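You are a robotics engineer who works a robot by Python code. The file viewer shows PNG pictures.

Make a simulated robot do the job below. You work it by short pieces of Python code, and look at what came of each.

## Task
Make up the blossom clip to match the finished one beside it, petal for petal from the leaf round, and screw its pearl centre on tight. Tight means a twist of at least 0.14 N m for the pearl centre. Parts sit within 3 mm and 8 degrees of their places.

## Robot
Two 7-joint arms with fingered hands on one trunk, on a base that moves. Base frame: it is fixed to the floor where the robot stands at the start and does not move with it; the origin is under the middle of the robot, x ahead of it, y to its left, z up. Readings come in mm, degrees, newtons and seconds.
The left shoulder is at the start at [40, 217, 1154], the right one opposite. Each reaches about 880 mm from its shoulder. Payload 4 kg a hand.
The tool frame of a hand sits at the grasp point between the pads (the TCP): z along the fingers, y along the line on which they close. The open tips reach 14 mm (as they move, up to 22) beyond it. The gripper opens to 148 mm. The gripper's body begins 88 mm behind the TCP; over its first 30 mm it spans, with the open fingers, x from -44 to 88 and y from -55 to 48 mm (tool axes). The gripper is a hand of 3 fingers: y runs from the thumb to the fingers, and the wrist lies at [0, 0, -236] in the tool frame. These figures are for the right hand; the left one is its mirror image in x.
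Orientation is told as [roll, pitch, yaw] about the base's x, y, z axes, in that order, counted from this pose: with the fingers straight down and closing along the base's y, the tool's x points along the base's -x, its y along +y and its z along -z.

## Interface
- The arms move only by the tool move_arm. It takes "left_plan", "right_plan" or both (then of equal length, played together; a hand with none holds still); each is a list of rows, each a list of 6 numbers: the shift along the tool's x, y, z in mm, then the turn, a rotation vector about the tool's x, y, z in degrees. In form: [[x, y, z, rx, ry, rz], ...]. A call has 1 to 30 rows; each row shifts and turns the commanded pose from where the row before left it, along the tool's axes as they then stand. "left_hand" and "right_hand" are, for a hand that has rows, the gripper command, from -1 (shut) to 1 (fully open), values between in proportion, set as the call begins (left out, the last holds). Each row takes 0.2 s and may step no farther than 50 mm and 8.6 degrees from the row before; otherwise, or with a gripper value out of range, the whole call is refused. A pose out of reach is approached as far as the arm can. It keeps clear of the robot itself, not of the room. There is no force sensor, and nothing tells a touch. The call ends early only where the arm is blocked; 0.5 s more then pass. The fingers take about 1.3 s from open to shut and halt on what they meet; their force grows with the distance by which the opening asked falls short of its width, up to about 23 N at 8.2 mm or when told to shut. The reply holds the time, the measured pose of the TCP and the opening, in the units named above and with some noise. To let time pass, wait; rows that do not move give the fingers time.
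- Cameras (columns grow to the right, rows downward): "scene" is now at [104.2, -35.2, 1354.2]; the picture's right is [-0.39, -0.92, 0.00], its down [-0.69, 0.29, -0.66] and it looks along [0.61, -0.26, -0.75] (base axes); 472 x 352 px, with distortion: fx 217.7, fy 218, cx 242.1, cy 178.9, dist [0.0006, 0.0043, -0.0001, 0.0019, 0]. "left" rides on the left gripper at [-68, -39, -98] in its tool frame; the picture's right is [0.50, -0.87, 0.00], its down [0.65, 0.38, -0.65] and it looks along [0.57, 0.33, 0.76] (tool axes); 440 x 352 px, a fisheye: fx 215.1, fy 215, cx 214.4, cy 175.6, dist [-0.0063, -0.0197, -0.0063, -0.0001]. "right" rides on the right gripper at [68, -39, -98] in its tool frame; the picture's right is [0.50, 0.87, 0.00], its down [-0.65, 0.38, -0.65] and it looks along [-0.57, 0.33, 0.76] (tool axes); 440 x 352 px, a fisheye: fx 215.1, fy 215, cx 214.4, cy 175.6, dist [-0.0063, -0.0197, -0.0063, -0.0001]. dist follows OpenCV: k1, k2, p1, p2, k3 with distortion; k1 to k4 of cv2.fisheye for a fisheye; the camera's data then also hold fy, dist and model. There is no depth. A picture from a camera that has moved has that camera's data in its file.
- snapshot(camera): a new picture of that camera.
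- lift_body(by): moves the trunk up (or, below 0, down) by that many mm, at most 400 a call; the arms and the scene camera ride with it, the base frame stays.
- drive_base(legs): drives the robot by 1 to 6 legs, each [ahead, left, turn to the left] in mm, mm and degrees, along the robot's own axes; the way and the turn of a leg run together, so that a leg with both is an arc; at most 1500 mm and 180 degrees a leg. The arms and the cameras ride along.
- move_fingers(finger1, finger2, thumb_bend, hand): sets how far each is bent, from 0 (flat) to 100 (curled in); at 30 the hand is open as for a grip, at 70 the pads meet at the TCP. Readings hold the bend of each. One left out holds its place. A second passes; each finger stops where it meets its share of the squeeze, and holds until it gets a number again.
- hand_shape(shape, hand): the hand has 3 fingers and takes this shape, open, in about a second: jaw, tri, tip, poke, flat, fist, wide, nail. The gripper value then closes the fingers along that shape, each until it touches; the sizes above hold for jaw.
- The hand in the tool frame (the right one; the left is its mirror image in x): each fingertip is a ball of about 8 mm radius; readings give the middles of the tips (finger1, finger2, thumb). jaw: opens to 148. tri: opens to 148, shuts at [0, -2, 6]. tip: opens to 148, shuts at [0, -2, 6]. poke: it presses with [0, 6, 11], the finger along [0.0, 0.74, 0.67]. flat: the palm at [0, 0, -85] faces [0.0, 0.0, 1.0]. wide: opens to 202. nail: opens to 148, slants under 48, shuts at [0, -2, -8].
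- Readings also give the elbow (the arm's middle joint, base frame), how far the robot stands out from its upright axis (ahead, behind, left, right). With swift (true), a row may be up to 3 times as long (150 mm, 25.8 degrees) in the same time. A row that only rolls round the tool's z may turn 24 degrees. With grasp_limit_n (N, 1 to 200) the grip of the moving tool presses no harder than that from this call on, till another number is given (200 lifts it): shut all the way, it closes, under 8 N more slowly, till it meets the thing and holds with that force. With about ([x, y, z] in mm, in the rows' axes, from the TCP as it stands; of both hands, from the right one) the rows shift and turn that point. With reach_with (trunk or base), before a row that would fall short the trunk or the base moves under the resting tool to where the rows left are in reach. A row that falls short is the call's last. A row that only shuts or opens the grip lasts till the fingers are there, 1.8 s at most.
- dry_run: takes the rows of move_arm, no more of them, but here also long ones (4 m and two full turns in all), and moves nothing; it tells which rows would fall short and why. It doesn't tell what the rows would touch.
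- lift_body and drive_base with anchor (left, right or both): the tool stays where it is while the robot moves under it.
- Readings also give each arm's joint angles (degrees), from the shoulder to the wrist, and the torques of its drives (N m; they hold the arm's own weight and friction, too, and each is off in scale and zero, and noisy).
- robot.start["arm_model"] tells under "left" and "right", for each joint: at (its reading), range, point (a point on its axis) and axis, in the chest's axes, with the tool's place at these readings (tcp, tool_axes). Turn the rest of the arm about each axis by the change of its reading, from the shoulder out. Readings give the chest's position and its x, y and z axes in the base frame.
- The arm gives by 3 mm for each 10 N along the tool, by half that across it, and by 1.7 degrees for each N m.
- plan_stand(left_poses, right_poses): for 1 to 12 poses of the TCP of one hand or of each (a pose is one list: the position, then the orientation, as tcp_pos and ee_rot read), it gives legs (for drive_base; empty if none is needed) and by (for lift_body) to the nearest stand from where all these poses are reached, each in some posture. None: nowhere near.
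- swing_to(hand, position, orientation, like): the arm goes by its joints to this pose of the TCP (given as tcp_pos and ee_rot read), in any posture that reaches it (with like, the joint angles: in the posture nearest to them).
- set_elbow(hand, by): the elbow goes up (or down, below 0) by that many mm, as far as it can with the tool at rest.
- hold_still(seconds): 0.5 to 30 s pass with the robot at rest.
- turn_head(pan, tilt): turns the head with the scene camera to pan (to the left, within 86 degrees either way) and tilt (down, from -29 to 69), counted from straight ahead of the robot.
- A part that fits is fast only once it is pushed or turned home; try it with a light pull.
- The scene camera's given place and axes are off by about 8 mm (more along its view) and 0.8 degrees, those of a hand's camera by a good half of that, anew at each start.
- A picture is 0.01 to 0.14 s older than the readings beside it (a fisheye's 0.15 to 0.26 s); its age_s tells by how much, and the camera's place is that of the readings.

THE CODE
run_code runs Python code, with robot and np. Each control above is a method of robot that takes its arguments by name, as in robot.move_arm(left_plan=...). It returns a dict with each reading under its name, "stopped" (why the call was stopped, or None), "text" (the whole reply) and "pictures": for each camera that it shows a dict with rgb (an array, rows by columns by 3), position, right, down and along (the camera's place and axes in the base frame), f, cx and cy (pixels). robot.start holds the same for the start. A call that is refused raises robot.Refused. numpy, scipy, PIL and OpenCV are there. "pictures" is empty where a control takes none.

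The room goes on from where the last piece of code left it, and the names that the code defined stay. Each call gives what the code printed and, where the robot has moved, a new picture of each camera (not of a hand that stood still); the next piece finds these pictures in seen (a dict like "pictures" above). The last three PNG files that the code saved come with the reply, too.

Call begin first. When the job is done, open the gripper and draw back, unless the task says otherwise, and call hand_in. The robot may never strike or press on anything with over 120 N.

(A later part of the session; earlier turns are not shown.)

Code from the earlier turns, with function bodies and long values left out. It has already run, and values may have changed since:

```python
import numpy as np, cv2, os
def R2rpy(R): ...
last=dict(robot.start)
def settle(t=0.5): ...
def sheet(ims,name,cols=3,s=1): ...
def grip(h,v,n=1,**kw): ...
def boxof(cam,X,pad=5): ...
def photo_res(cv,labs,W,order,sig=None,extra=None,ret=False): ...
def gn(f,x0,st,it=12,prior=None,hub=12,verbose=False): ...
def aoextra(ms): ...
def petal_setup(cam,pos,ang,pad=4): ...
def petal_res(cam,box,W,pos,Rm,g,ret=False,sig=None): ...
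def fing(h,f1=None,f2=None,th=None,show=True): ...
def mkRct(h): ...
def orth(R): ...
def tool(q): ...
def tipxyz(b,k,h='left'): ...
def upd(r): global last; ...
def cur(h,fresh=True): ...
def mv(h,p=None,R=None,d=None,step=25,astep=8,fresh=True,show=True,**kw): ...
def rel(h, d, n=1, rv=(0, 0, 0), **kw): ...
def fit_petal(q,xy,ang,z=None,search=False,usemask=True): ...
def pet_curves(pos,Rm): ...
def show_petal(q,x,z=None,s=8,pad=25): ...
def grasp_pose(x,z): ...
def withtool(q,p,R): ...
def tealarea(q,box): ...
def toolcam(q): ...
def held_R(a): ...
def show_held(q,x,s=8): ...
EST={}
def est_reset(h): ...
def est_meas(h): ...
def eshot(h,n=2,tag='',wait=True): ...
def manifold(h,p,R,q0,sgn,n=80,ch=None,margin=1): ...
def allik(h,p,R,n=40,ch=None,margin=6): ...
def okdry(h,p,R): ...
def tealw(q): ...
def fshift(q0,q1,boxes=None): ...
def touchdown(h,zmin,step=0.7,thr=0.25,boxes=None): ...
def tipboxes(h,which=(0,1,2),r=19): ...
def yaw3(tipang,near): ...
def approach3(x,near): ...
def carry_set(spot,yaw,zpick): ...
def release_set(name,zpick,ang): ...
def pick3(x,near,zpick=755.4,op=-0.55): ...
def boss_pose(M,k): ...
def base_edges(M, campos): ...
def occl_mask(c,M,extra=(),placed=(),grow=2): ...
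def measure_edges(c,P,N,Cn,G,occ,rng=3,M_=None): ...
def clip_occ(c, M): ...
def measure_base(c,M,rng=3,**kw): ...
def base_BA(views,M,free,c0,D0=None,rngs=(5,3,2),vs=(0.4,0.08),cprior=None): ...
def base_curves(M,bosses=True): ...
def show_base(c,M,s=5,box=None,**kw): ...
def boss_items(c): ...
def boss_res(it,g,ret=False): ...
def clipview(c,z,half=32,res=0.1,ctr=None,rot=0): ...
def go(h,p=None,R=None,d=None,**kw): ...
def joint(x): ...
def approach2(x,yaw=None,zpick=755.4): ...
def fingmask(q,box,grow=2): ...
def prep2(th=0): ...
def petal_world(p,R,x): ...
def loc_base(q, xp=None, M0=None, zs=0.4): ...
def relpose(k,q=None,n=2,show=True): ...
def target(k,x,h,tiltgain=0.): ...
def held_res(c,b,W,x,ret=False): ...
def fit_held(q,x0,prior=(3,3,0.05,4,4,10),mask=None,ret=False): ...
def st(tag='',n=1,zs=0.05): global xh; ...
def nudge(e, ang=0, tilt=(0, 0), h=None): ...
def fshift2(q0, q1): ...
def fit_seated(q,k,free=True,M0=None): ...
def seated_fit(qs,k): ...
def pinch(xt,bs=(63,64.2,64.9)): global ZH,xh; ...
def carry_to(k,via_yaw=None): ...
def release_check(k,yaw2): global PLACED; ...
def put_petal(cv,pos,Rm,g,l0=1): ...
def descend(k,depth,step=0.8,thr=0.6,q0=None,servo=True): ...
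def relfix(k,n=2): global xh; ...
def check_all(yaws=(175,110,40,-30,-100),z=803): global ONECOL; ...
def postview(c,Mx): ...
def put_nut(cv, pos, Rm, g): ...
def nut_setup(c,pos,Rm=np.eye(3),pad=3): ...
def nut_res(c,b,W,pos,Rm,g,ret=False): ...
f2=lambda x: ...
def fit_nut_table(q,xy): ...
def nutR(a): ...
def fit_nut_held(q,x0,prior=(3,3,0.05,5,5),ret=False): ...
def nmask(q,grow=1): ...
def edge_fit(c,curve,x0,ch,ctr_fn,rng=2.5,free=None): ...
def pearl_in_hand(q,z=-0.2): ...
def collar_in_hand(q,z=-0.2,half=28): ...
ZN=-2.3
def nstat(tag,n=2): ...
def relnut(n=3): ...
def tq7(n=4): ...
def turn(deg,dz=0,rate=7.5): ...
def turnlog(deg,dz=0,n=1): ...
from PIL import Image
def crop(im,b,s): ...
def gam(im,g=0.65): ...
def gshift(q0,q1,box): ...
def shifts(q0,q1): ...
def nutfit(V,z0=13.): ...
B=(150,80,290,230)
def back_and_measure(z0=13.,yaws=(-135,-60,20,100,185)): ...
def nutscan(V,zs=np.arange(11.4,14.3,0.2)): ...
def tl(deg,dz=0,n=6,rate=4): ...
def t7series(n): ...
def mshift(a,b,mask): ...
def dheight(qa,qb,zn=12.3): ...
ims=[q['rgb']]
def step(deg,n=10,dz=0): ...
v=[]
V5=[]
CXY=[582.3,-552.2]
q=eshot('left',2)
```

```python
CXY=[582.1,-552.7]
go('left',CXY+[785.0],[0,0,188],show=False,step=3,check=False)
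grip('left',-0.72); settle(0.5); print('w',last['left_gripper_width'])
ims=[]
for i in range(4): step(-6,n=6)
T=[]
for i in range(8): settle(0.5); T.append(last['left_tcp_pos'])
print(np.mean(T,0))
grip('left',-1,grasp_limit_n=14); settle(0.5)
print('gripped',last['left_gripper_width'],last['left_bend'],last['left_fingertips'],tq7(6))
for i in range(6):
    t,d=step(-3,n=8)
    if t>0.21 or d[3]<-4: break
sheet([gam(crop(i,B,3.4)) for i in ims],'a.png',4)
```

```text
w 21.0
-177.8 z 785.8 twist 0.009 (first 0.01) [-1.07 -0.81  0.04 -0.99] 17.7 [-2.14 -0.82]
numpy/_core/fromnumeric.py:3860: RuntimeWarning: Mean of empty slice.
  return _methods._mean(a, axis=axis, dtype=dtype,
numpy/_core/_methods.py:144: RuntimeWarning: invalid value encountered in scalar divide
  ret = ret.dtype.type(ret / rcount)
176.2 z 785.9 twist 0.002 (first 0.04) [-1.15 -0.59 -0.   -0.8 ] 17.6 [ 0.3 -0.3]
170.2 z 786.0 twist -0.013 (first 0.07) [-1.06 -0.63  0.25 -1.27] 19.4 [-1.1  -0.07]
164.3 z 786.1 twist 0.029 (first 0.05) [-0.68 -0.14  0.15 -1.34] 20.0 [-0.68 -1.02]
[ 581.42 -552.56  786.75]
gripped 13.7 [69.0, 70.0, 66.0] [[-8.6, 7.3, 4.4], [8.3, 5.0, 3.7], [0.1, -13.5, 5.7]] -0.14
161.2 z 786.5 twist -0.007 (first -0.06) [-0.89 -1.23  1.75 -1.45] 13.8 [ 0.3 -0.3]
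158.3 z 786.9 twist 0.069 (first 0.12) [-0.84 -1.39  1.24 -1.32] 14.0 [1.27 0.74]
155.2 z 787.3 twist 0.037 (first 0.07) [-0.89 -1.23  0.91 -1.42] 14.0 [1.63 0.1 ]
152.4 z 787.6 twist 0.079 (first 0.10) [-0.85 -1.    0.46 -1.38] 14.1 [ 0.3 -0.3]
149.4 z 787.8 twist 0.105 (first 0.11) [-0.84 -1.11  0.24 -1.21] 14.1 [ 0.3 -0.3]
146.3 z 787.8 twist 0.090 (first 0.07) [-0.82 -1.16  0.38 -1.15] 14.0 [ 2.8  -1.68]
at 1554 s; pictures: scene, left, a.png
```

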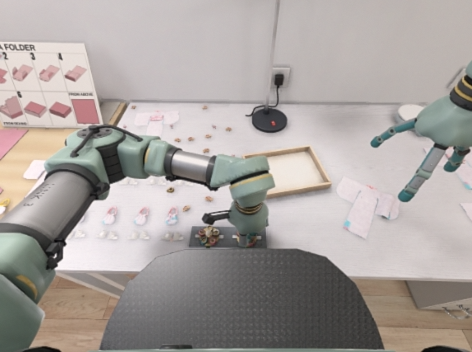

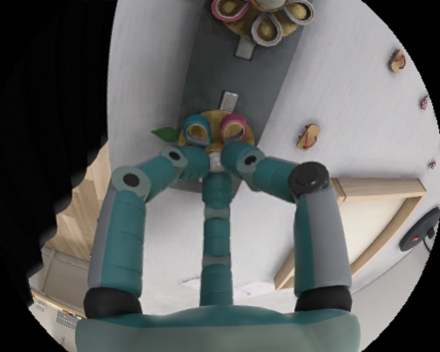

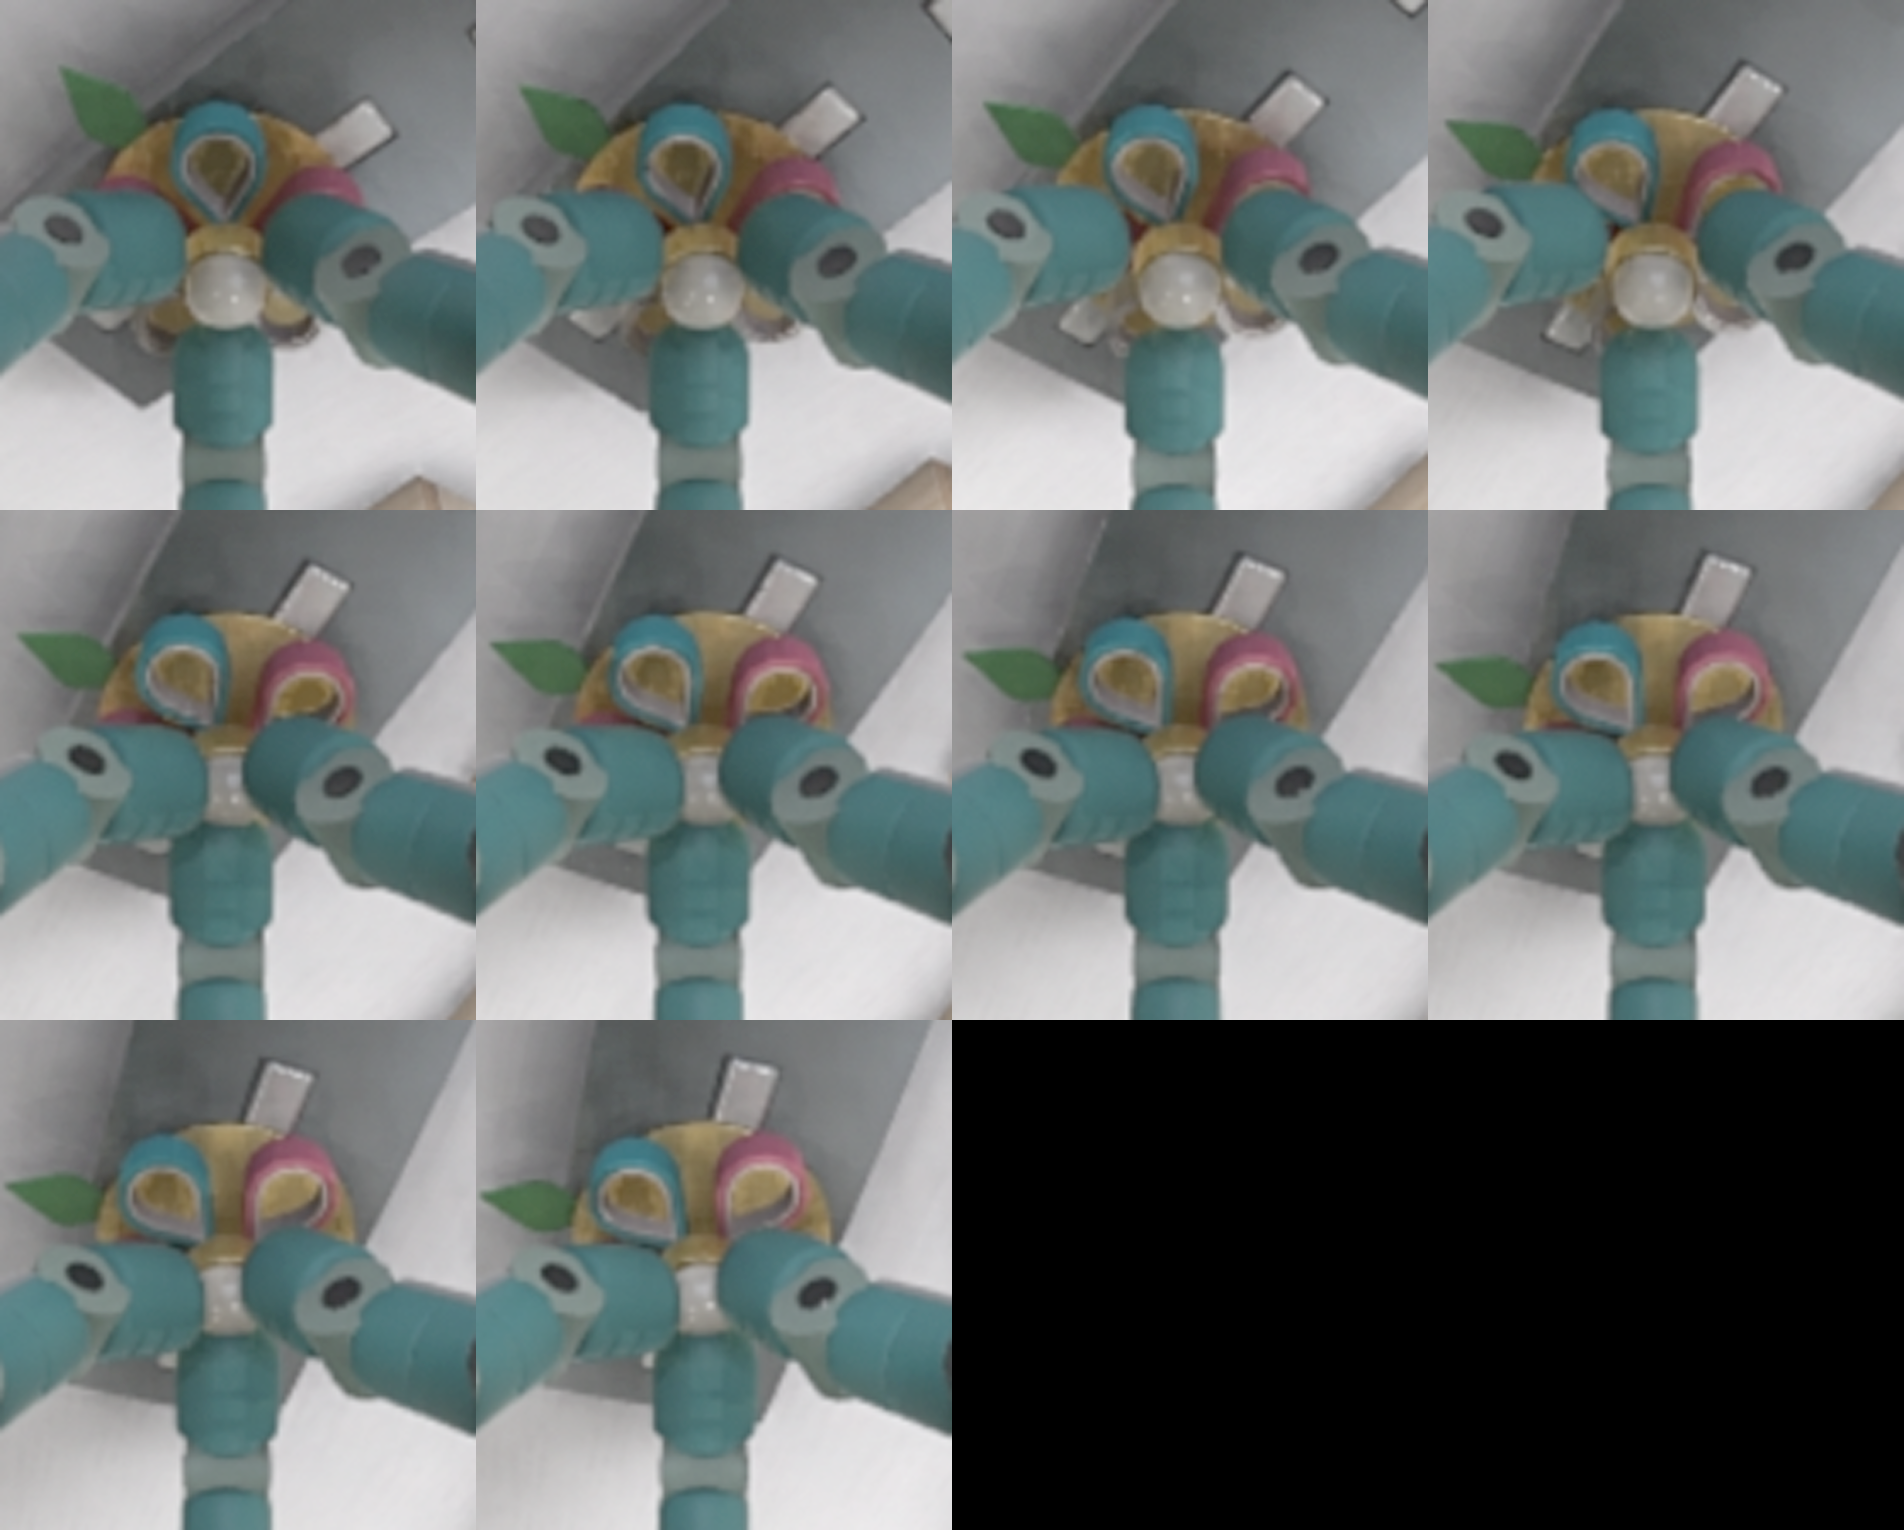

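```python
def step(deg,n=10,dz=0):
    turn(deg,dz,min(max(abs(deg),1),4)); v=[last['left_joint torques']]; P=[last['left_tcp_pos']]; F=[last['left_fingertips']]
    for i in range(n-1): settle(0.5); v.append(last['left_joint torques']); P.append(last['left_tcp_pos']); F.append(last['left_fingertips'])
    v=np.array(v); F=np.mean(F,0); q=eshot('left',2,wait=False); ims.append(q['rgb']); d=loc_base(q)[0]; t=-0.176-v[:,6]
    print('%.1f'%R2rpy(EST['left'][1])[2],np.round(np.mean(P,0),1),'twist %.3f (first %.2f)'%(t.mean(),t[:2].mean()),'turn %.1f'%d[3],last['left_gripper_width'],'r',np.round(np.hypot(F[:,0],F[:,1]),1),'z',np.round(F[:,2],1),np.round(v.mean(0)[:4],1))
    return t.mean(),d
ims=[]
grip('left',-1,grasp_limit_n=200); settle(0.5)
step(0,8)
for i in range(6):
    t,d=step(-4,8,-0.7 if i<4 else 0)
    if t>0.21 or d[3]<-4: break
sheet([gam(crop(i,B,3.4)) for i in ims],'a.png',4)
```

```text
146.1 [ 580.7 -552.7  788.9] twist 0.014 (first 0.02) turn -0.5 13.9 r [11.   8.7  9.9] z [4.4 4.3 3.3] [10.2 -1.8  5.6 -1.3]
142.2 [ 580.5 -552.7  788.9] twist 0.100 (first 0.14) turn -0.8 13.9 r [11.1  8.7  9.9] z [4.1 4.3 3.3] [10.1 -1.7  5.3 -2.3]
138.3 [ 580.4 -552.5  788.5] twist 0.117 (first 0.14) turn -0.6 13.9 r [ 9.8 10.5  9.9] z [2.6 4.2 3.3] [ 9.2 -2.   4.7 -2.1]
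134.4 [ 580.4 -552.3  788.5] twist 0.095 (first 0.11) turn -0.8 13.8 r [11.3 10.9  9.9] z [3.3 4.2 3.3] [ 9.9 -0.6  4.5 -2.9]
130.3 [ 580.5 -552.5  788.3] twist 0.035 (first 0.02) turn -0.7 13.9 r [11.3  9.3  9.9] z [3.3 2.2 3.3] [ 9.1 -1.3  4.  -3.3]
126.2 [ 580.6 -552.4  788.3] twist 0.039 (first 0.06) turn -0.9 13.8 r [11.4  9.3  9.9] z [3.5 2.2 3.3] [10.2 -1.1  4.7 -3.1]
122.3 [ 580.6 -552.2  788.2] twist 0.077 (first 0.09) turn -0.5 13.8 r [11.4  9.3  9.9] z [3.5 2.2 3.3] [ 9.5 -0.5  3.8 -3. ]
at 1585 s; pictures: scene, left, a.png
```

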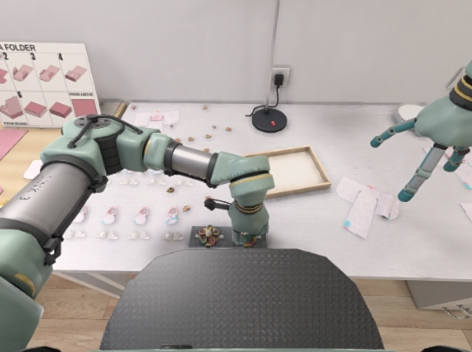

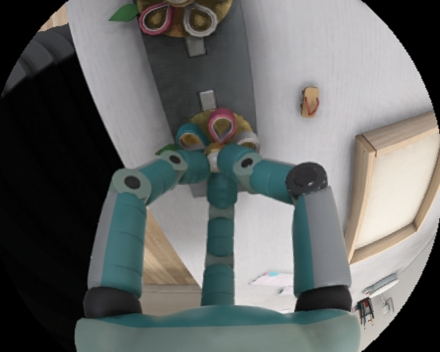

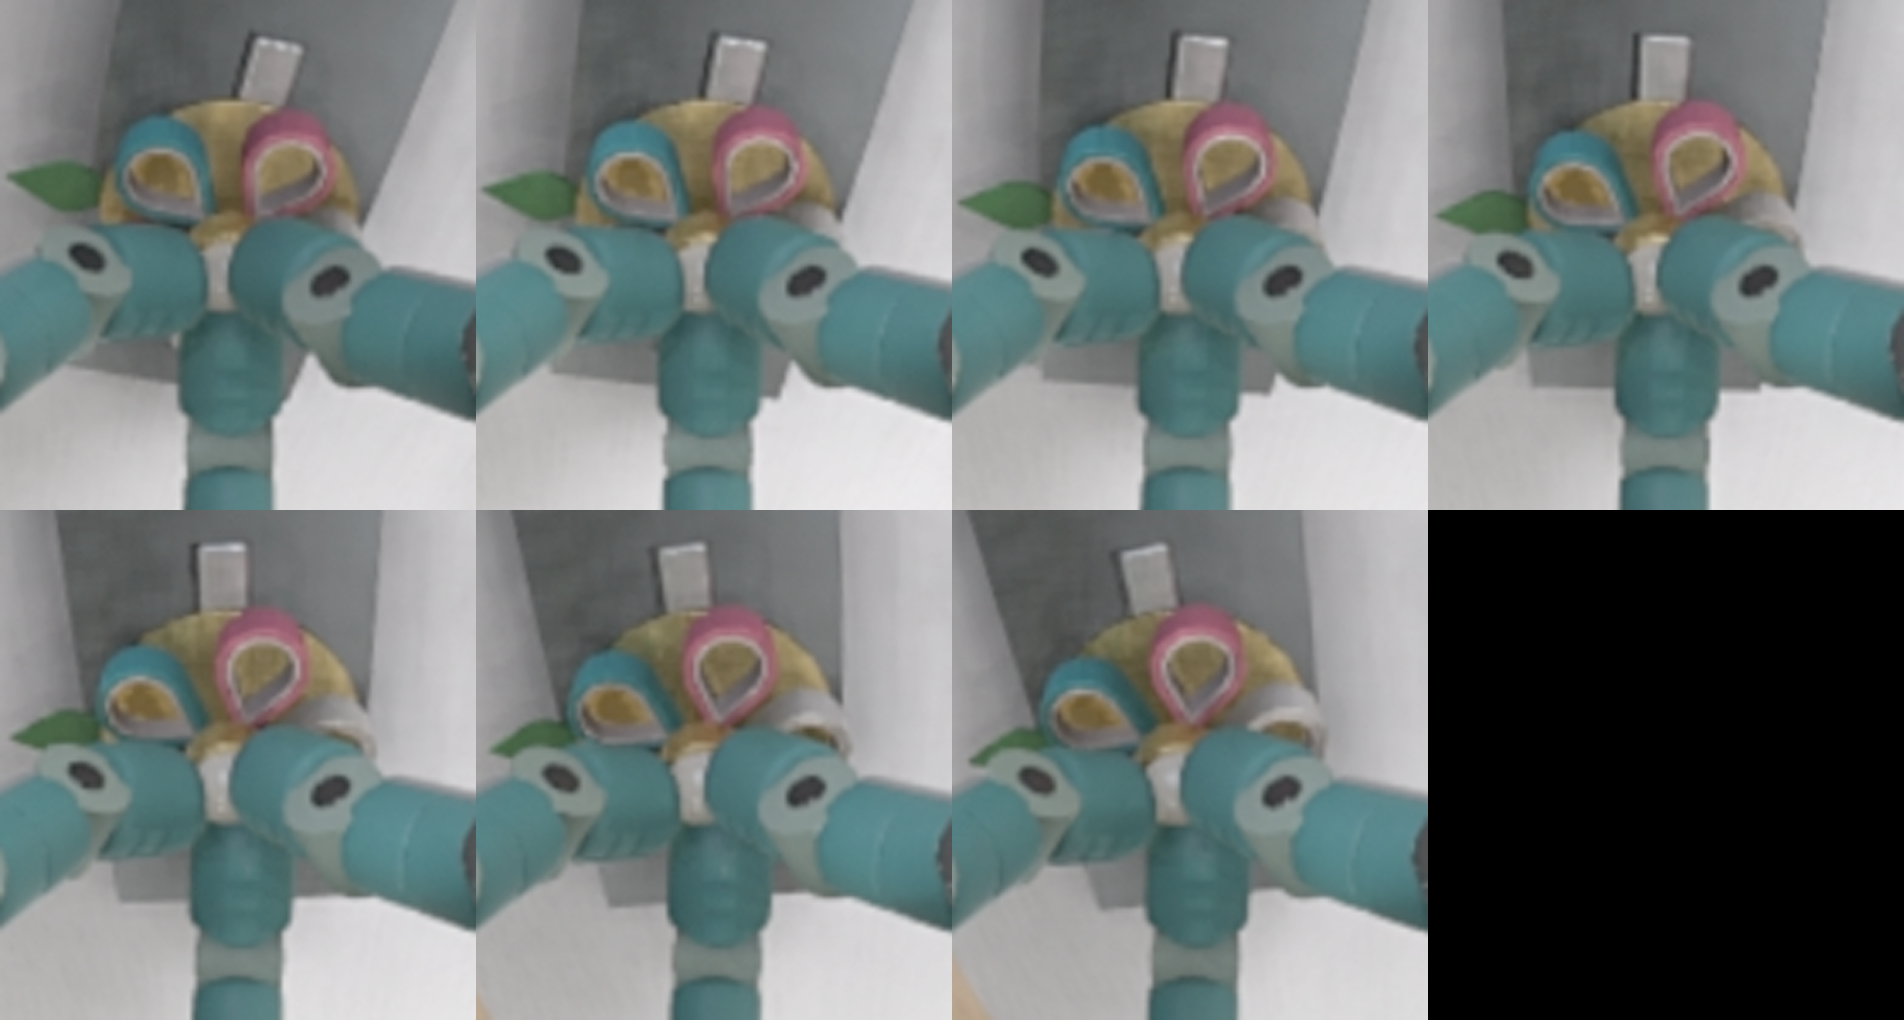

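```python
upd(robot.move_arm(left_plan=[[0,0,-2,0,0,0],[0,0,-2,0,0,0],[0,0,-1,0,0,0]])); print(last['left_tcp_pos'])
upd(robot.move_arm(left_plan=[[0,0,-1,0,0,0]]*4,left_hand=-0.55)); print(last['left_tcp_pos'],last['left_gripper_width'])
upd(robot.move_arm(left_plan=[[0,0,-10,0,0,0]]*4)); settle(0.5); est_reset('left'); print(last['left_tcp_pos'])
go('left',CXY+[835],[0,0,122],show=False)
upd(robot.hand_shape(shape='nail',hand='left')); grip('left',-0.62); settle(0.5)
go('left',CXY+[794],[0,0,122],show=False)
V6=[]
for yw in (122,60,-20,-100):
    go('left',CXY+[794],[0,0,yw],show=False); V6.append(eshot('left',3))
x,_=nutfit(V6,12.0)
print(nutscan(V6,np.arange(10.6,13.2,0.2)))
sheet([gam(crop(q['rgb'],B,3.4)) for q in V6],'a.png',4)
```

```text
[580.7, -552.3, 788.3]
[581.0, -551.5, 792.3] 34.6
[581.0, -552.4, 831.4]
d [-1.74 -0.78 -0.12 -0.64] [19 17  0 45] res 0.09 pad 0.77
d [-1.59 -1.37  0.16 -0.47] [20 16 11  3] res 0.12 pad 0.80
d [-1.84 -1.56 -0.08 -0.86] [19 16  0  9] res 0.14 pad 1.06
d [-1.67 -1.43 -0.68 -0.7 ] [20 16 12 14] res 0.15 pad 1.01
nut [ 0.   -0.15 11.73] 6.880627293266251 [0.03 0.03 0.04] turn -0.6691148354520086
(np.float64(11.866759519359908), array([39.7, 38.4, 37.2, 36.1, 35.1, 34.6, 34.4, 34.5, 34.8, 35.4, 36.2, 37.4, 38.6]))
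at 1604 s; pictures: scene, left, a.png
```

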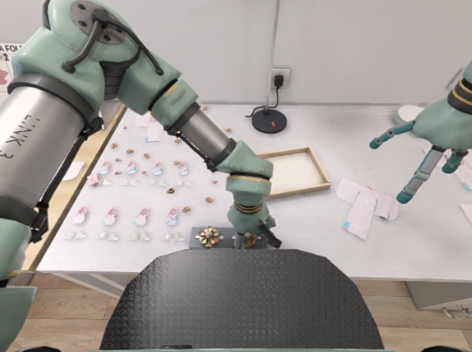

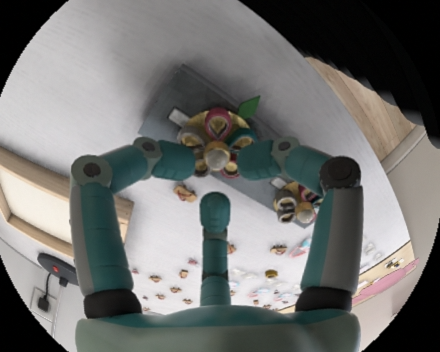

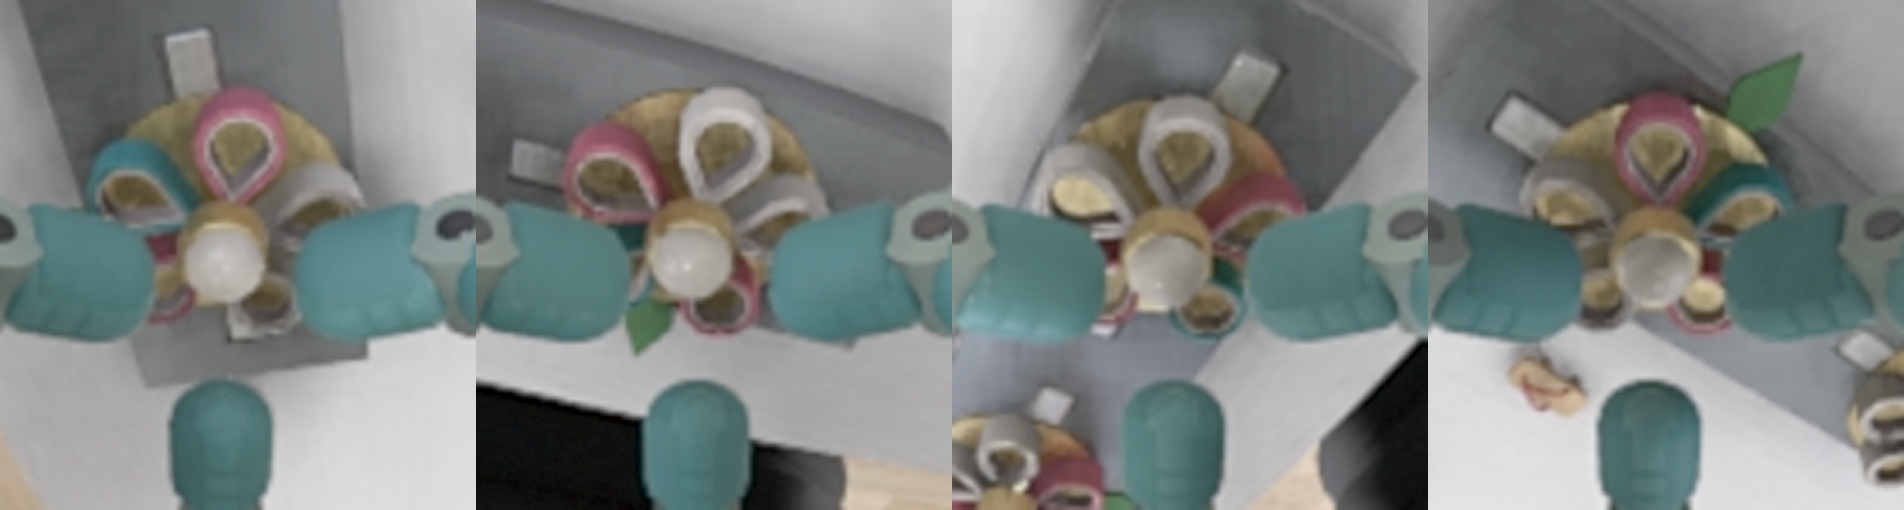

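```python
CXY=[582.3,-551.8]
go('left',CXY+[790],[0,0,10],show=False)
go('left',CXY+[779],[0,0,10],show=False)
grip('left',-0.72); settle(0.5)
for i in range(6): settle(0.5); est_meas('left')
go('left',CXY+[775],[0,0,10],show=False,check=False)
q=eshot('left',2); d=loc_base(q)[0]; print(d,last['left_gripper_width'],EST['left'][0])
def meanp(n=8):
    P=[];F=[]
    for i in range(n): settle(0.5); P.append(last['left_tcp_pos']); F.append(last['left_fingertips'])
    F=np.mean(F,0); return np.round(np.mean(P,0),2),np.round(np.hypot(F[:,0],F[:,1]),1),np.round(F[:,2],1)
p0=meanp(12); print('start',p0); zc=p0[0][2]
for dz in (3,1,1,1,0.7):
    upd(robot.move_arm(left_plan=[[0,0,dz,0,0,0]])); zc-=dz; EST['left'][0]=EST['left'][0]-[0,0,dz]
    print('cmd %.1f'%zc,meanp(8))
ims=[]
for i in range(6): step(-4,8)
sheet([gam(crop(i,B,3.4)) for i in ims],'a.png',4)
```

```text
[-1.68 -1.16 -0.34 -0.47] 19.9 [ 582.21 -551.85  775.17]
start (array([ 581.3 , -551.4 ,  775.29]), array([17.1, 17.6, 18.4]), array([-7.7, -7.4, -7.2]))
cmd 772.3 (array([ 582.9 , -550.31,  773.39]), array([17.1, 17.6, 18.4]), array([-7.7, -7.4, -7.2]))
cmd 771.3 (array([ 582.59, -552.48,  770.9 ]), array([18.8, 17.6, 18.4]), array([-8.3, -7.4, -7.2]))
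cmd 770.3 (array([ 582.81, -550.6 ,  771.7 ]), array([18.8, 17.6, 18.4]), array([-8.3, -7.4, -7.2]))
cmd 769.3 (array([ 582.3 , -552.47,  771.54]), array([18.2, 18.5, 18.4]), array([-8. , -7.8, -7.8]))
cmd 768.6 (array([ 582.2 , -552.83,  771.48]), array([18.6, 18.7, 18.1]), array([-8.2, -7.9, -8. ]))
6.0 [ 583.5 -551.3  771.5] twist 0.014 (first 0.05) turn -0.8 21.2 r [18.3 18.1 18.5] z [-8.2 -8.  -7.4] [11.2 -2.1  6.5 -2. ]
1.9 [ 583.7 -551.5  771.6] twist 0.065 (first 0.07) turn -0.6 20.7 r [18.5 18.7 18.4] z [-7.9 -8.2 -8.1] [11.2 -2.   6.4 -1.8]
-2.1 [ 583.5 -551.9  771.3] twist 0.047 (first 0.09) turn -0.9 20.8 r [18.4 18.2 18.4] z [-7.2 -9.  -8.2] [11.2 -2.2  6.3 -1.9]
-6.0 [ 582.3 -552.   771.2] twist 0.005 (first 0.03) turn -0.9 21.0 r [18.6 18.1 18.5] z [-7.8 -8.4 -7.8] [11.1 -2.1  6.5 -1.6]
-10.0 [ 581.1 -552.   771.2] twist 0.017 (first 0.09) turn -1.0 20.5 r [18.5 18.7 17.7] z [-7.8 -8.1 -8.4] [11.  -2.   6.4 -2. ]
-14.1 [ 581.9 -551.4  771.1] twist 0.034 (first 0.08) turn -1.2 20.4 r [18.7 18.7 19.2] z [-7.7 -8.3 -7.8] [11.2 -1.6  6.3 -1.9]
at 1669 s; pictures: scene, left, a.png
```

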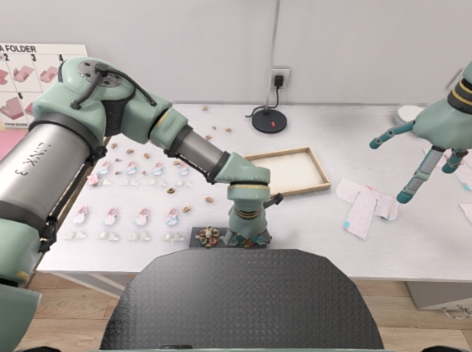

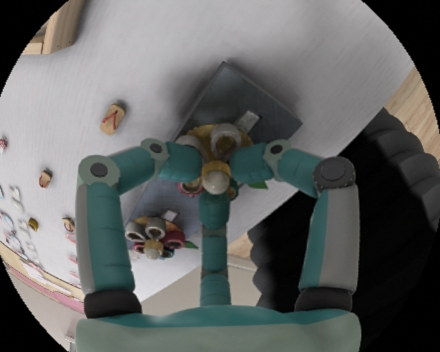

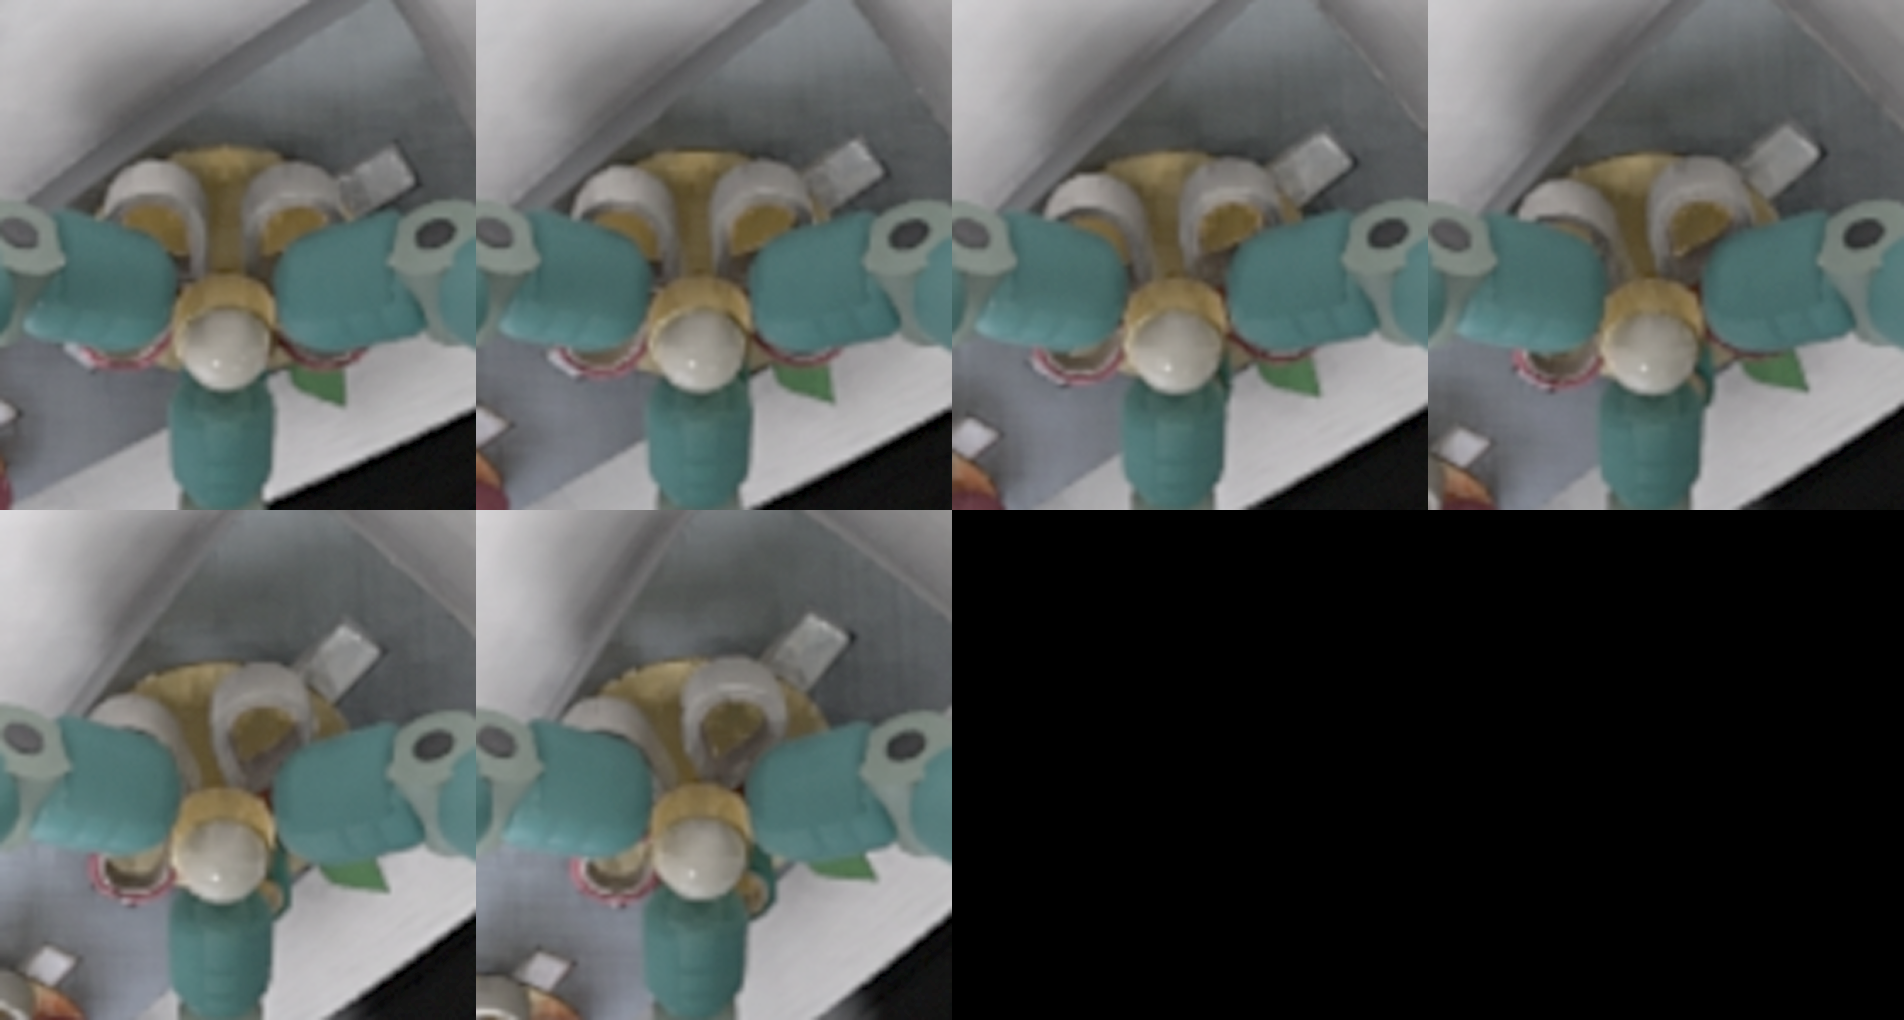

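```python
grip('left',-1,grasp_limit_n=200); settle(0.5); settle(1.0)
ims=[]
step(0,6)
for i in range(11):
    t,d=step(-3,8)
    if t>0.28 or d[3]<-4: break
sheet([gam(crop(i,B,3.4)) for i in ims],'a.png',4)
```

```text
-14.1 [ 581.9 -551.   770.1] twist -0.028 (first -0.05) turn -1.2 14.0 r [14.3 14.5 14.4] z [-8.3 -9.7 -9.4] [11.8 -2.   7.6 -1.6]
-17.0 [ 582.1 -551.   770.2] twist 0.072 (first 0.11) turn -1.4 14.0 r [14.3 14.6 14.4] z [-8.3 -9.7 -9.4] [11.5 -2.   6.9 -1.7]
-20.0 [ 583.5 -551.5  769.7] twist 0.135 (first 0.16) turn -1.4 13.8 r [13.1 15.  14.4] z [-8.7 -9.3 -9.4] [11.8 -1.6  6.6 -1.5]
-22.8 [ 583.7 -551.6  769.8] twist 0.179 (first 0.19) turn -1.7 13.7 r [13.  15.  14.4] z [-9.2 -9.2 -9.4] [11.3 -2.6  6.6 -0.8]
-25.7 [ 583.7 -551.8  769.8] twist 0.185 (first 0.19) turn -1.8 13.7 r [13.2 14.4 14.4] z [-9.  -9.  -9.4] [11.7 -1.9  7.  -1.8]
-28.5 [ 583.6 -552.   769.8] twist 0.223 (first 0.24) turn -1.9 13.6 r [13.2 14.3 14.4] z [-9.  -8.9 -9.4] [11.7 -1.8  6.8 -2.1]
-31.6 [ 583.5 -552.   769.7] twist 0.202 (first 0.20) turn -1.8 13.7 r [13.2 14.6 14.4] z [-9.  -9.4 -9.4] [11.8 -1.9  6.9 -1.8]
-34.8 [ 583.4 -552.1  769.8] twist 0.218 (first 0.27) turn -1.6 13.6 r [13.2 14.6 14.4] z [-9.  -9.4 -9.4] [12.  -1.7  6.7 -2. ]
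-37.8 [ 583.4 -552.1  769.8] twist 0.227 (first 0.28) turn -1.8 13.7 r [13.2 14.6 14.4] z [-9.  -9.4 -9.4] [11.8 -1.6  6.9 -1.9]
-40.7 [ 583.2 -552.   769.8] twist 0.227 (first 0.23) turn -1.2 13.7 r [13.2 14.6 14.4] z [-9.  -9.4 -9.4] [11.9 -1.4  6.3 -1.8]
-43.7 [ 583.1 -551.9  769.8] twist 0.185 (first 0.24) turn -1.1 13.7 r [13.2 14.6 14.4] z [-9.  -9.4 -9.4] [11.8 -0.9  5.5 -1.6]
-46.8 [ 583.  -552.   769.7] twist 0.163 (first 0.21) turn -1.4 13.7 r [13.2 14.6 14.4] z [-9.  -9.4 -9.4] [12.  -1.6  6.6 -2.2]
at 1725 s; pictures: scene, left, a.png
```

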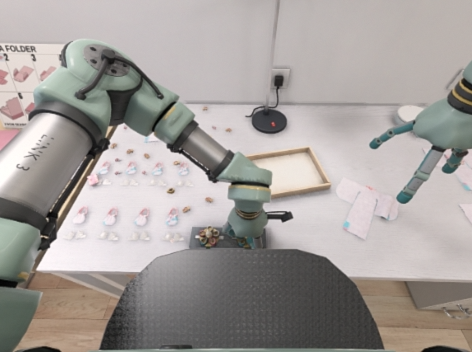

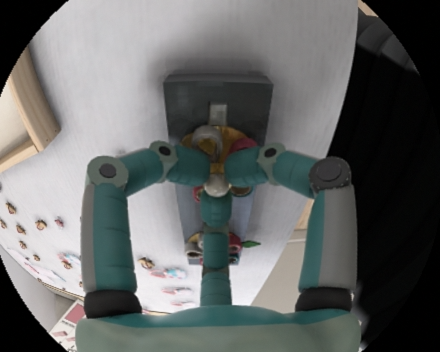

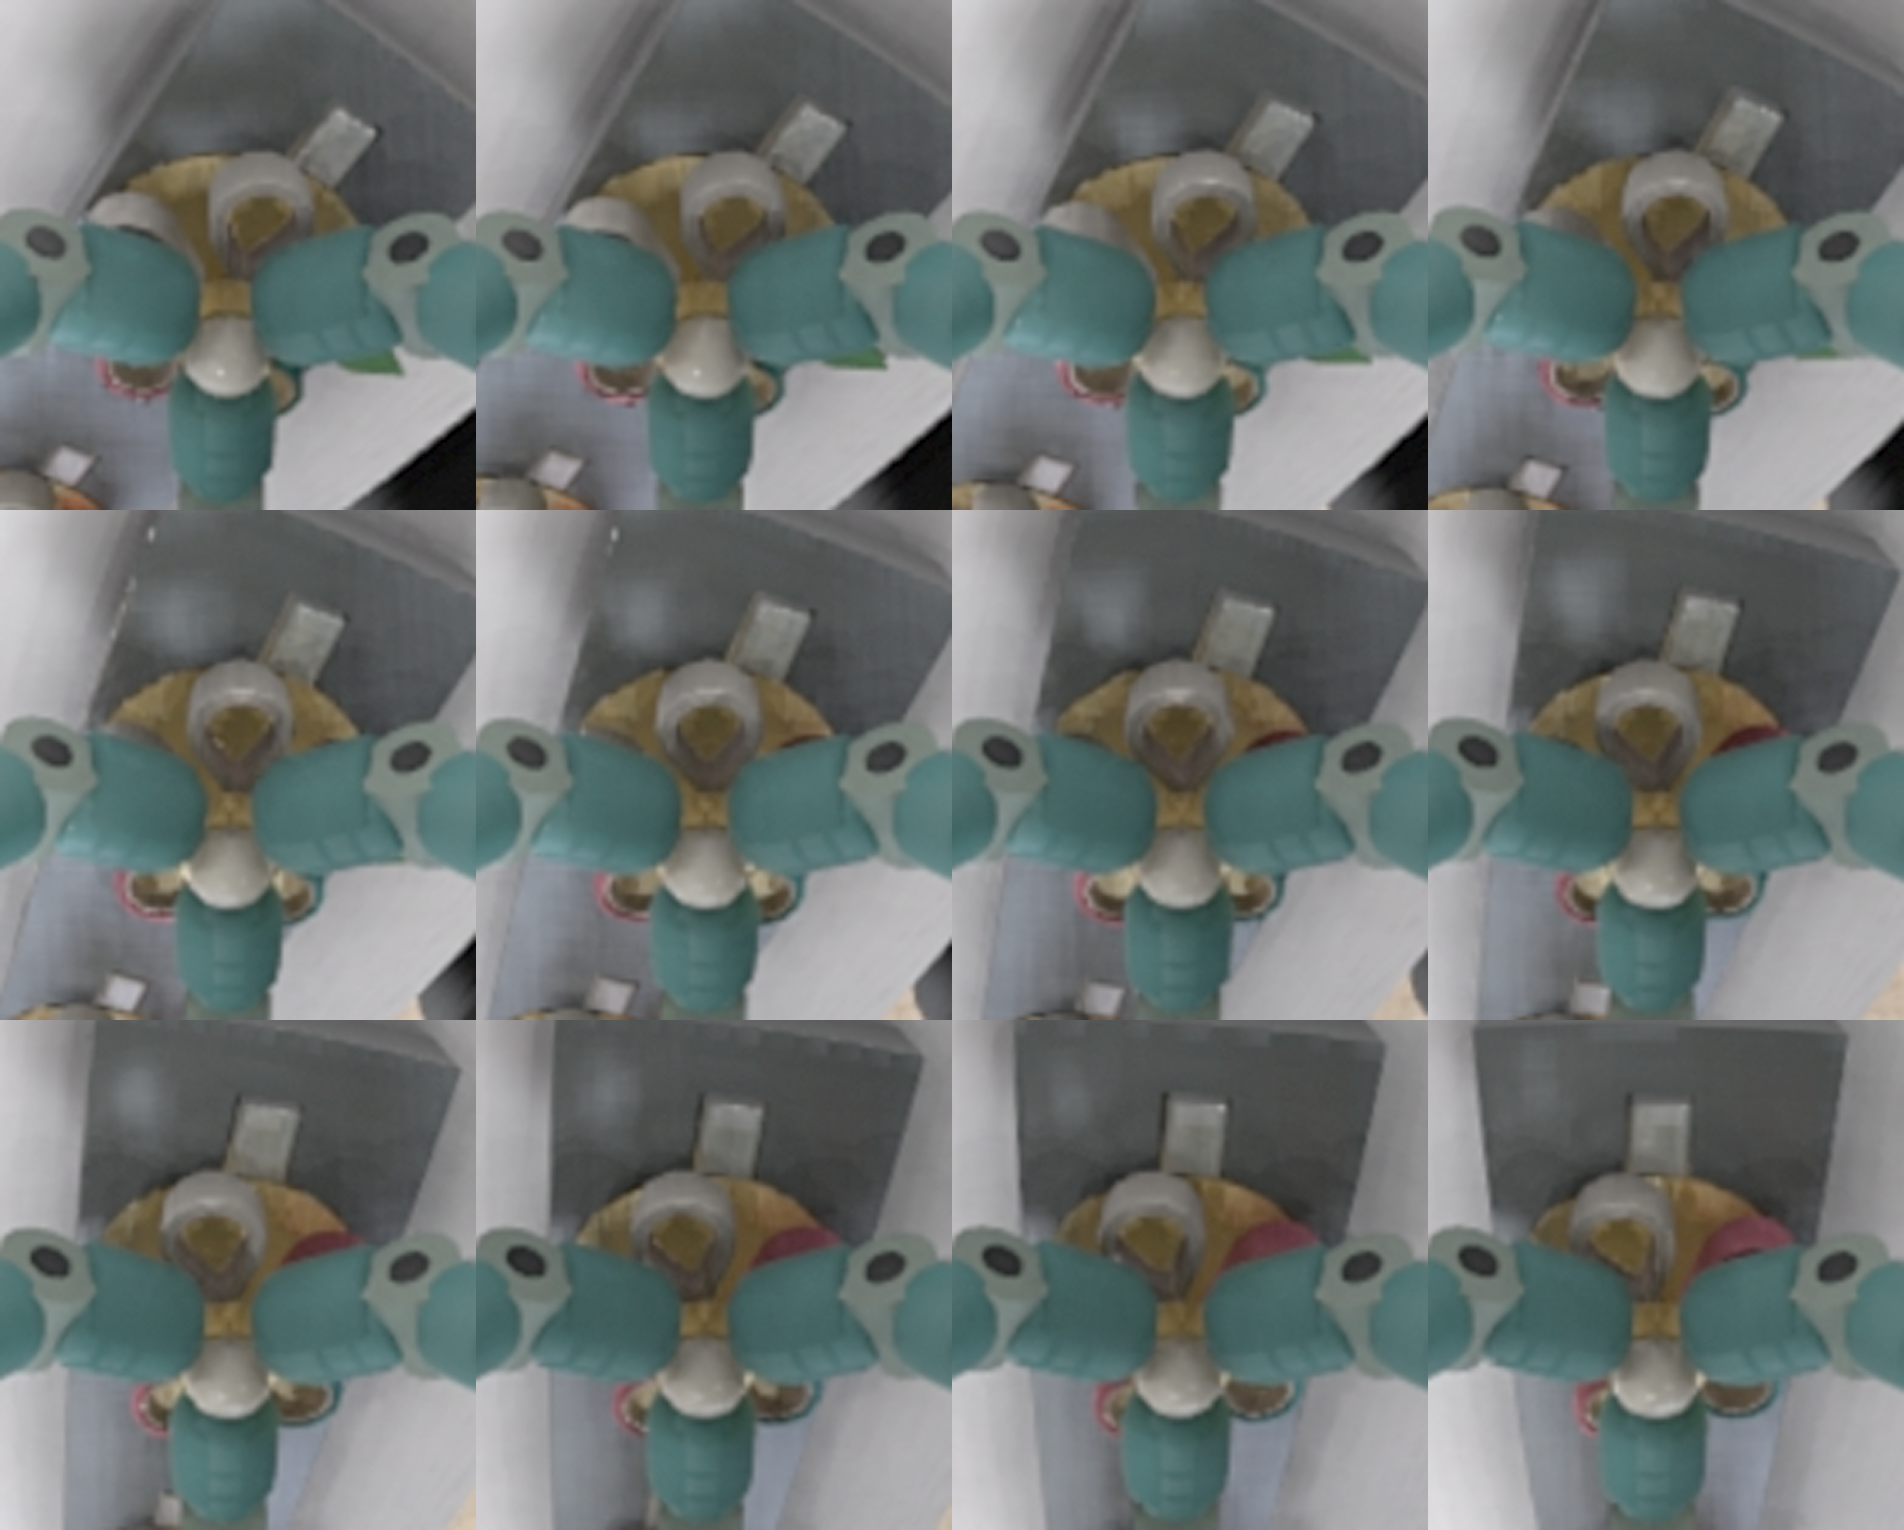

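```python
ims=[]
step(-20,8)
step(-12,8)
upd(robot.move_arm(left_plan=[[0,0,-0.8,0,0,0]]*4,left_hand=-0.55)); settle(0.5)
print(last['left_tcp_pos'],last['left_gripper_width'],'free twist %.3f'%(-0.176-tq7(12)))
upd(robot.move_arm(left_plan=[[0,0,-8,0,0,0]]*3)); settle(0.5); est_reset('left')
V7=[]
for yw in (-80,-135,-60,20,100,185):
    go('left',CXY+[794],[0,0,yw],show=False); V7.append(eshot('left',3))
x,_=nutfit(V7,12.0)
print(nutscan(V7,np.arange(10.6,13.2,0.2)))
sheet([gam(crop(q['rgb'],B,4)) for q in V7],'a.png',3)
```

```text
-66.6 [ 581.9 -552.2  769.8] twist 0.277 (first 0.28) turn -0.9 14.0 r [13.  15.1 14.4] z [-9.2 -8.8 -9.4] [12.2 -0.9  6.3 -2.9]
-78.6 [ 582.9 -551.3  769.9] twist 0.194 (first 0.33) turn -0.6 14.2 r [13.3 14.5 14.6] z [-9.3 -9.  -9.4] [11.6 -1.5  6.2 -2.4]
[581.2, -552.8, 771.9] 33.0 free twist -0.011
d [-0.7  -1.18 -0.17 -0.24] [19 20 12 12] res 0.14 pad 0.19
d [-1.26 -0.53  0.05 -0.53] [25 10 12  8] res 0.14 pad 0.31
d [-0.72 -0.71  0.01 -0.35] [22 24 12 30] res 0.19 pad 0.24
d [-0.5  -1.57 -0.   -0.67] [20 16 11 16] res 0.12 pad 0.21
d [-1.55 -1.22 -0.09 -0.61] [19 16  0 20] res 0.12 pad 0.51
d [-1.03 -0.28  0.18 -0.5 ] [20 16 12 17] res 0.17 pad 0.12
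nut [ 0.06 -0.09 11.73] 7.269308407446839 [0.02 0.03 0.04] turn -0.4835041598848169
(np.float64(11.720054773045028), array([39.6, 38.5, 37.6, 36.9, 36.2, 35.9, 35.7, 36.1, 36.7, 37.6, 38.7, 40. , 41.4]))
at 1761 s; pictures: scene, left, a.png
```

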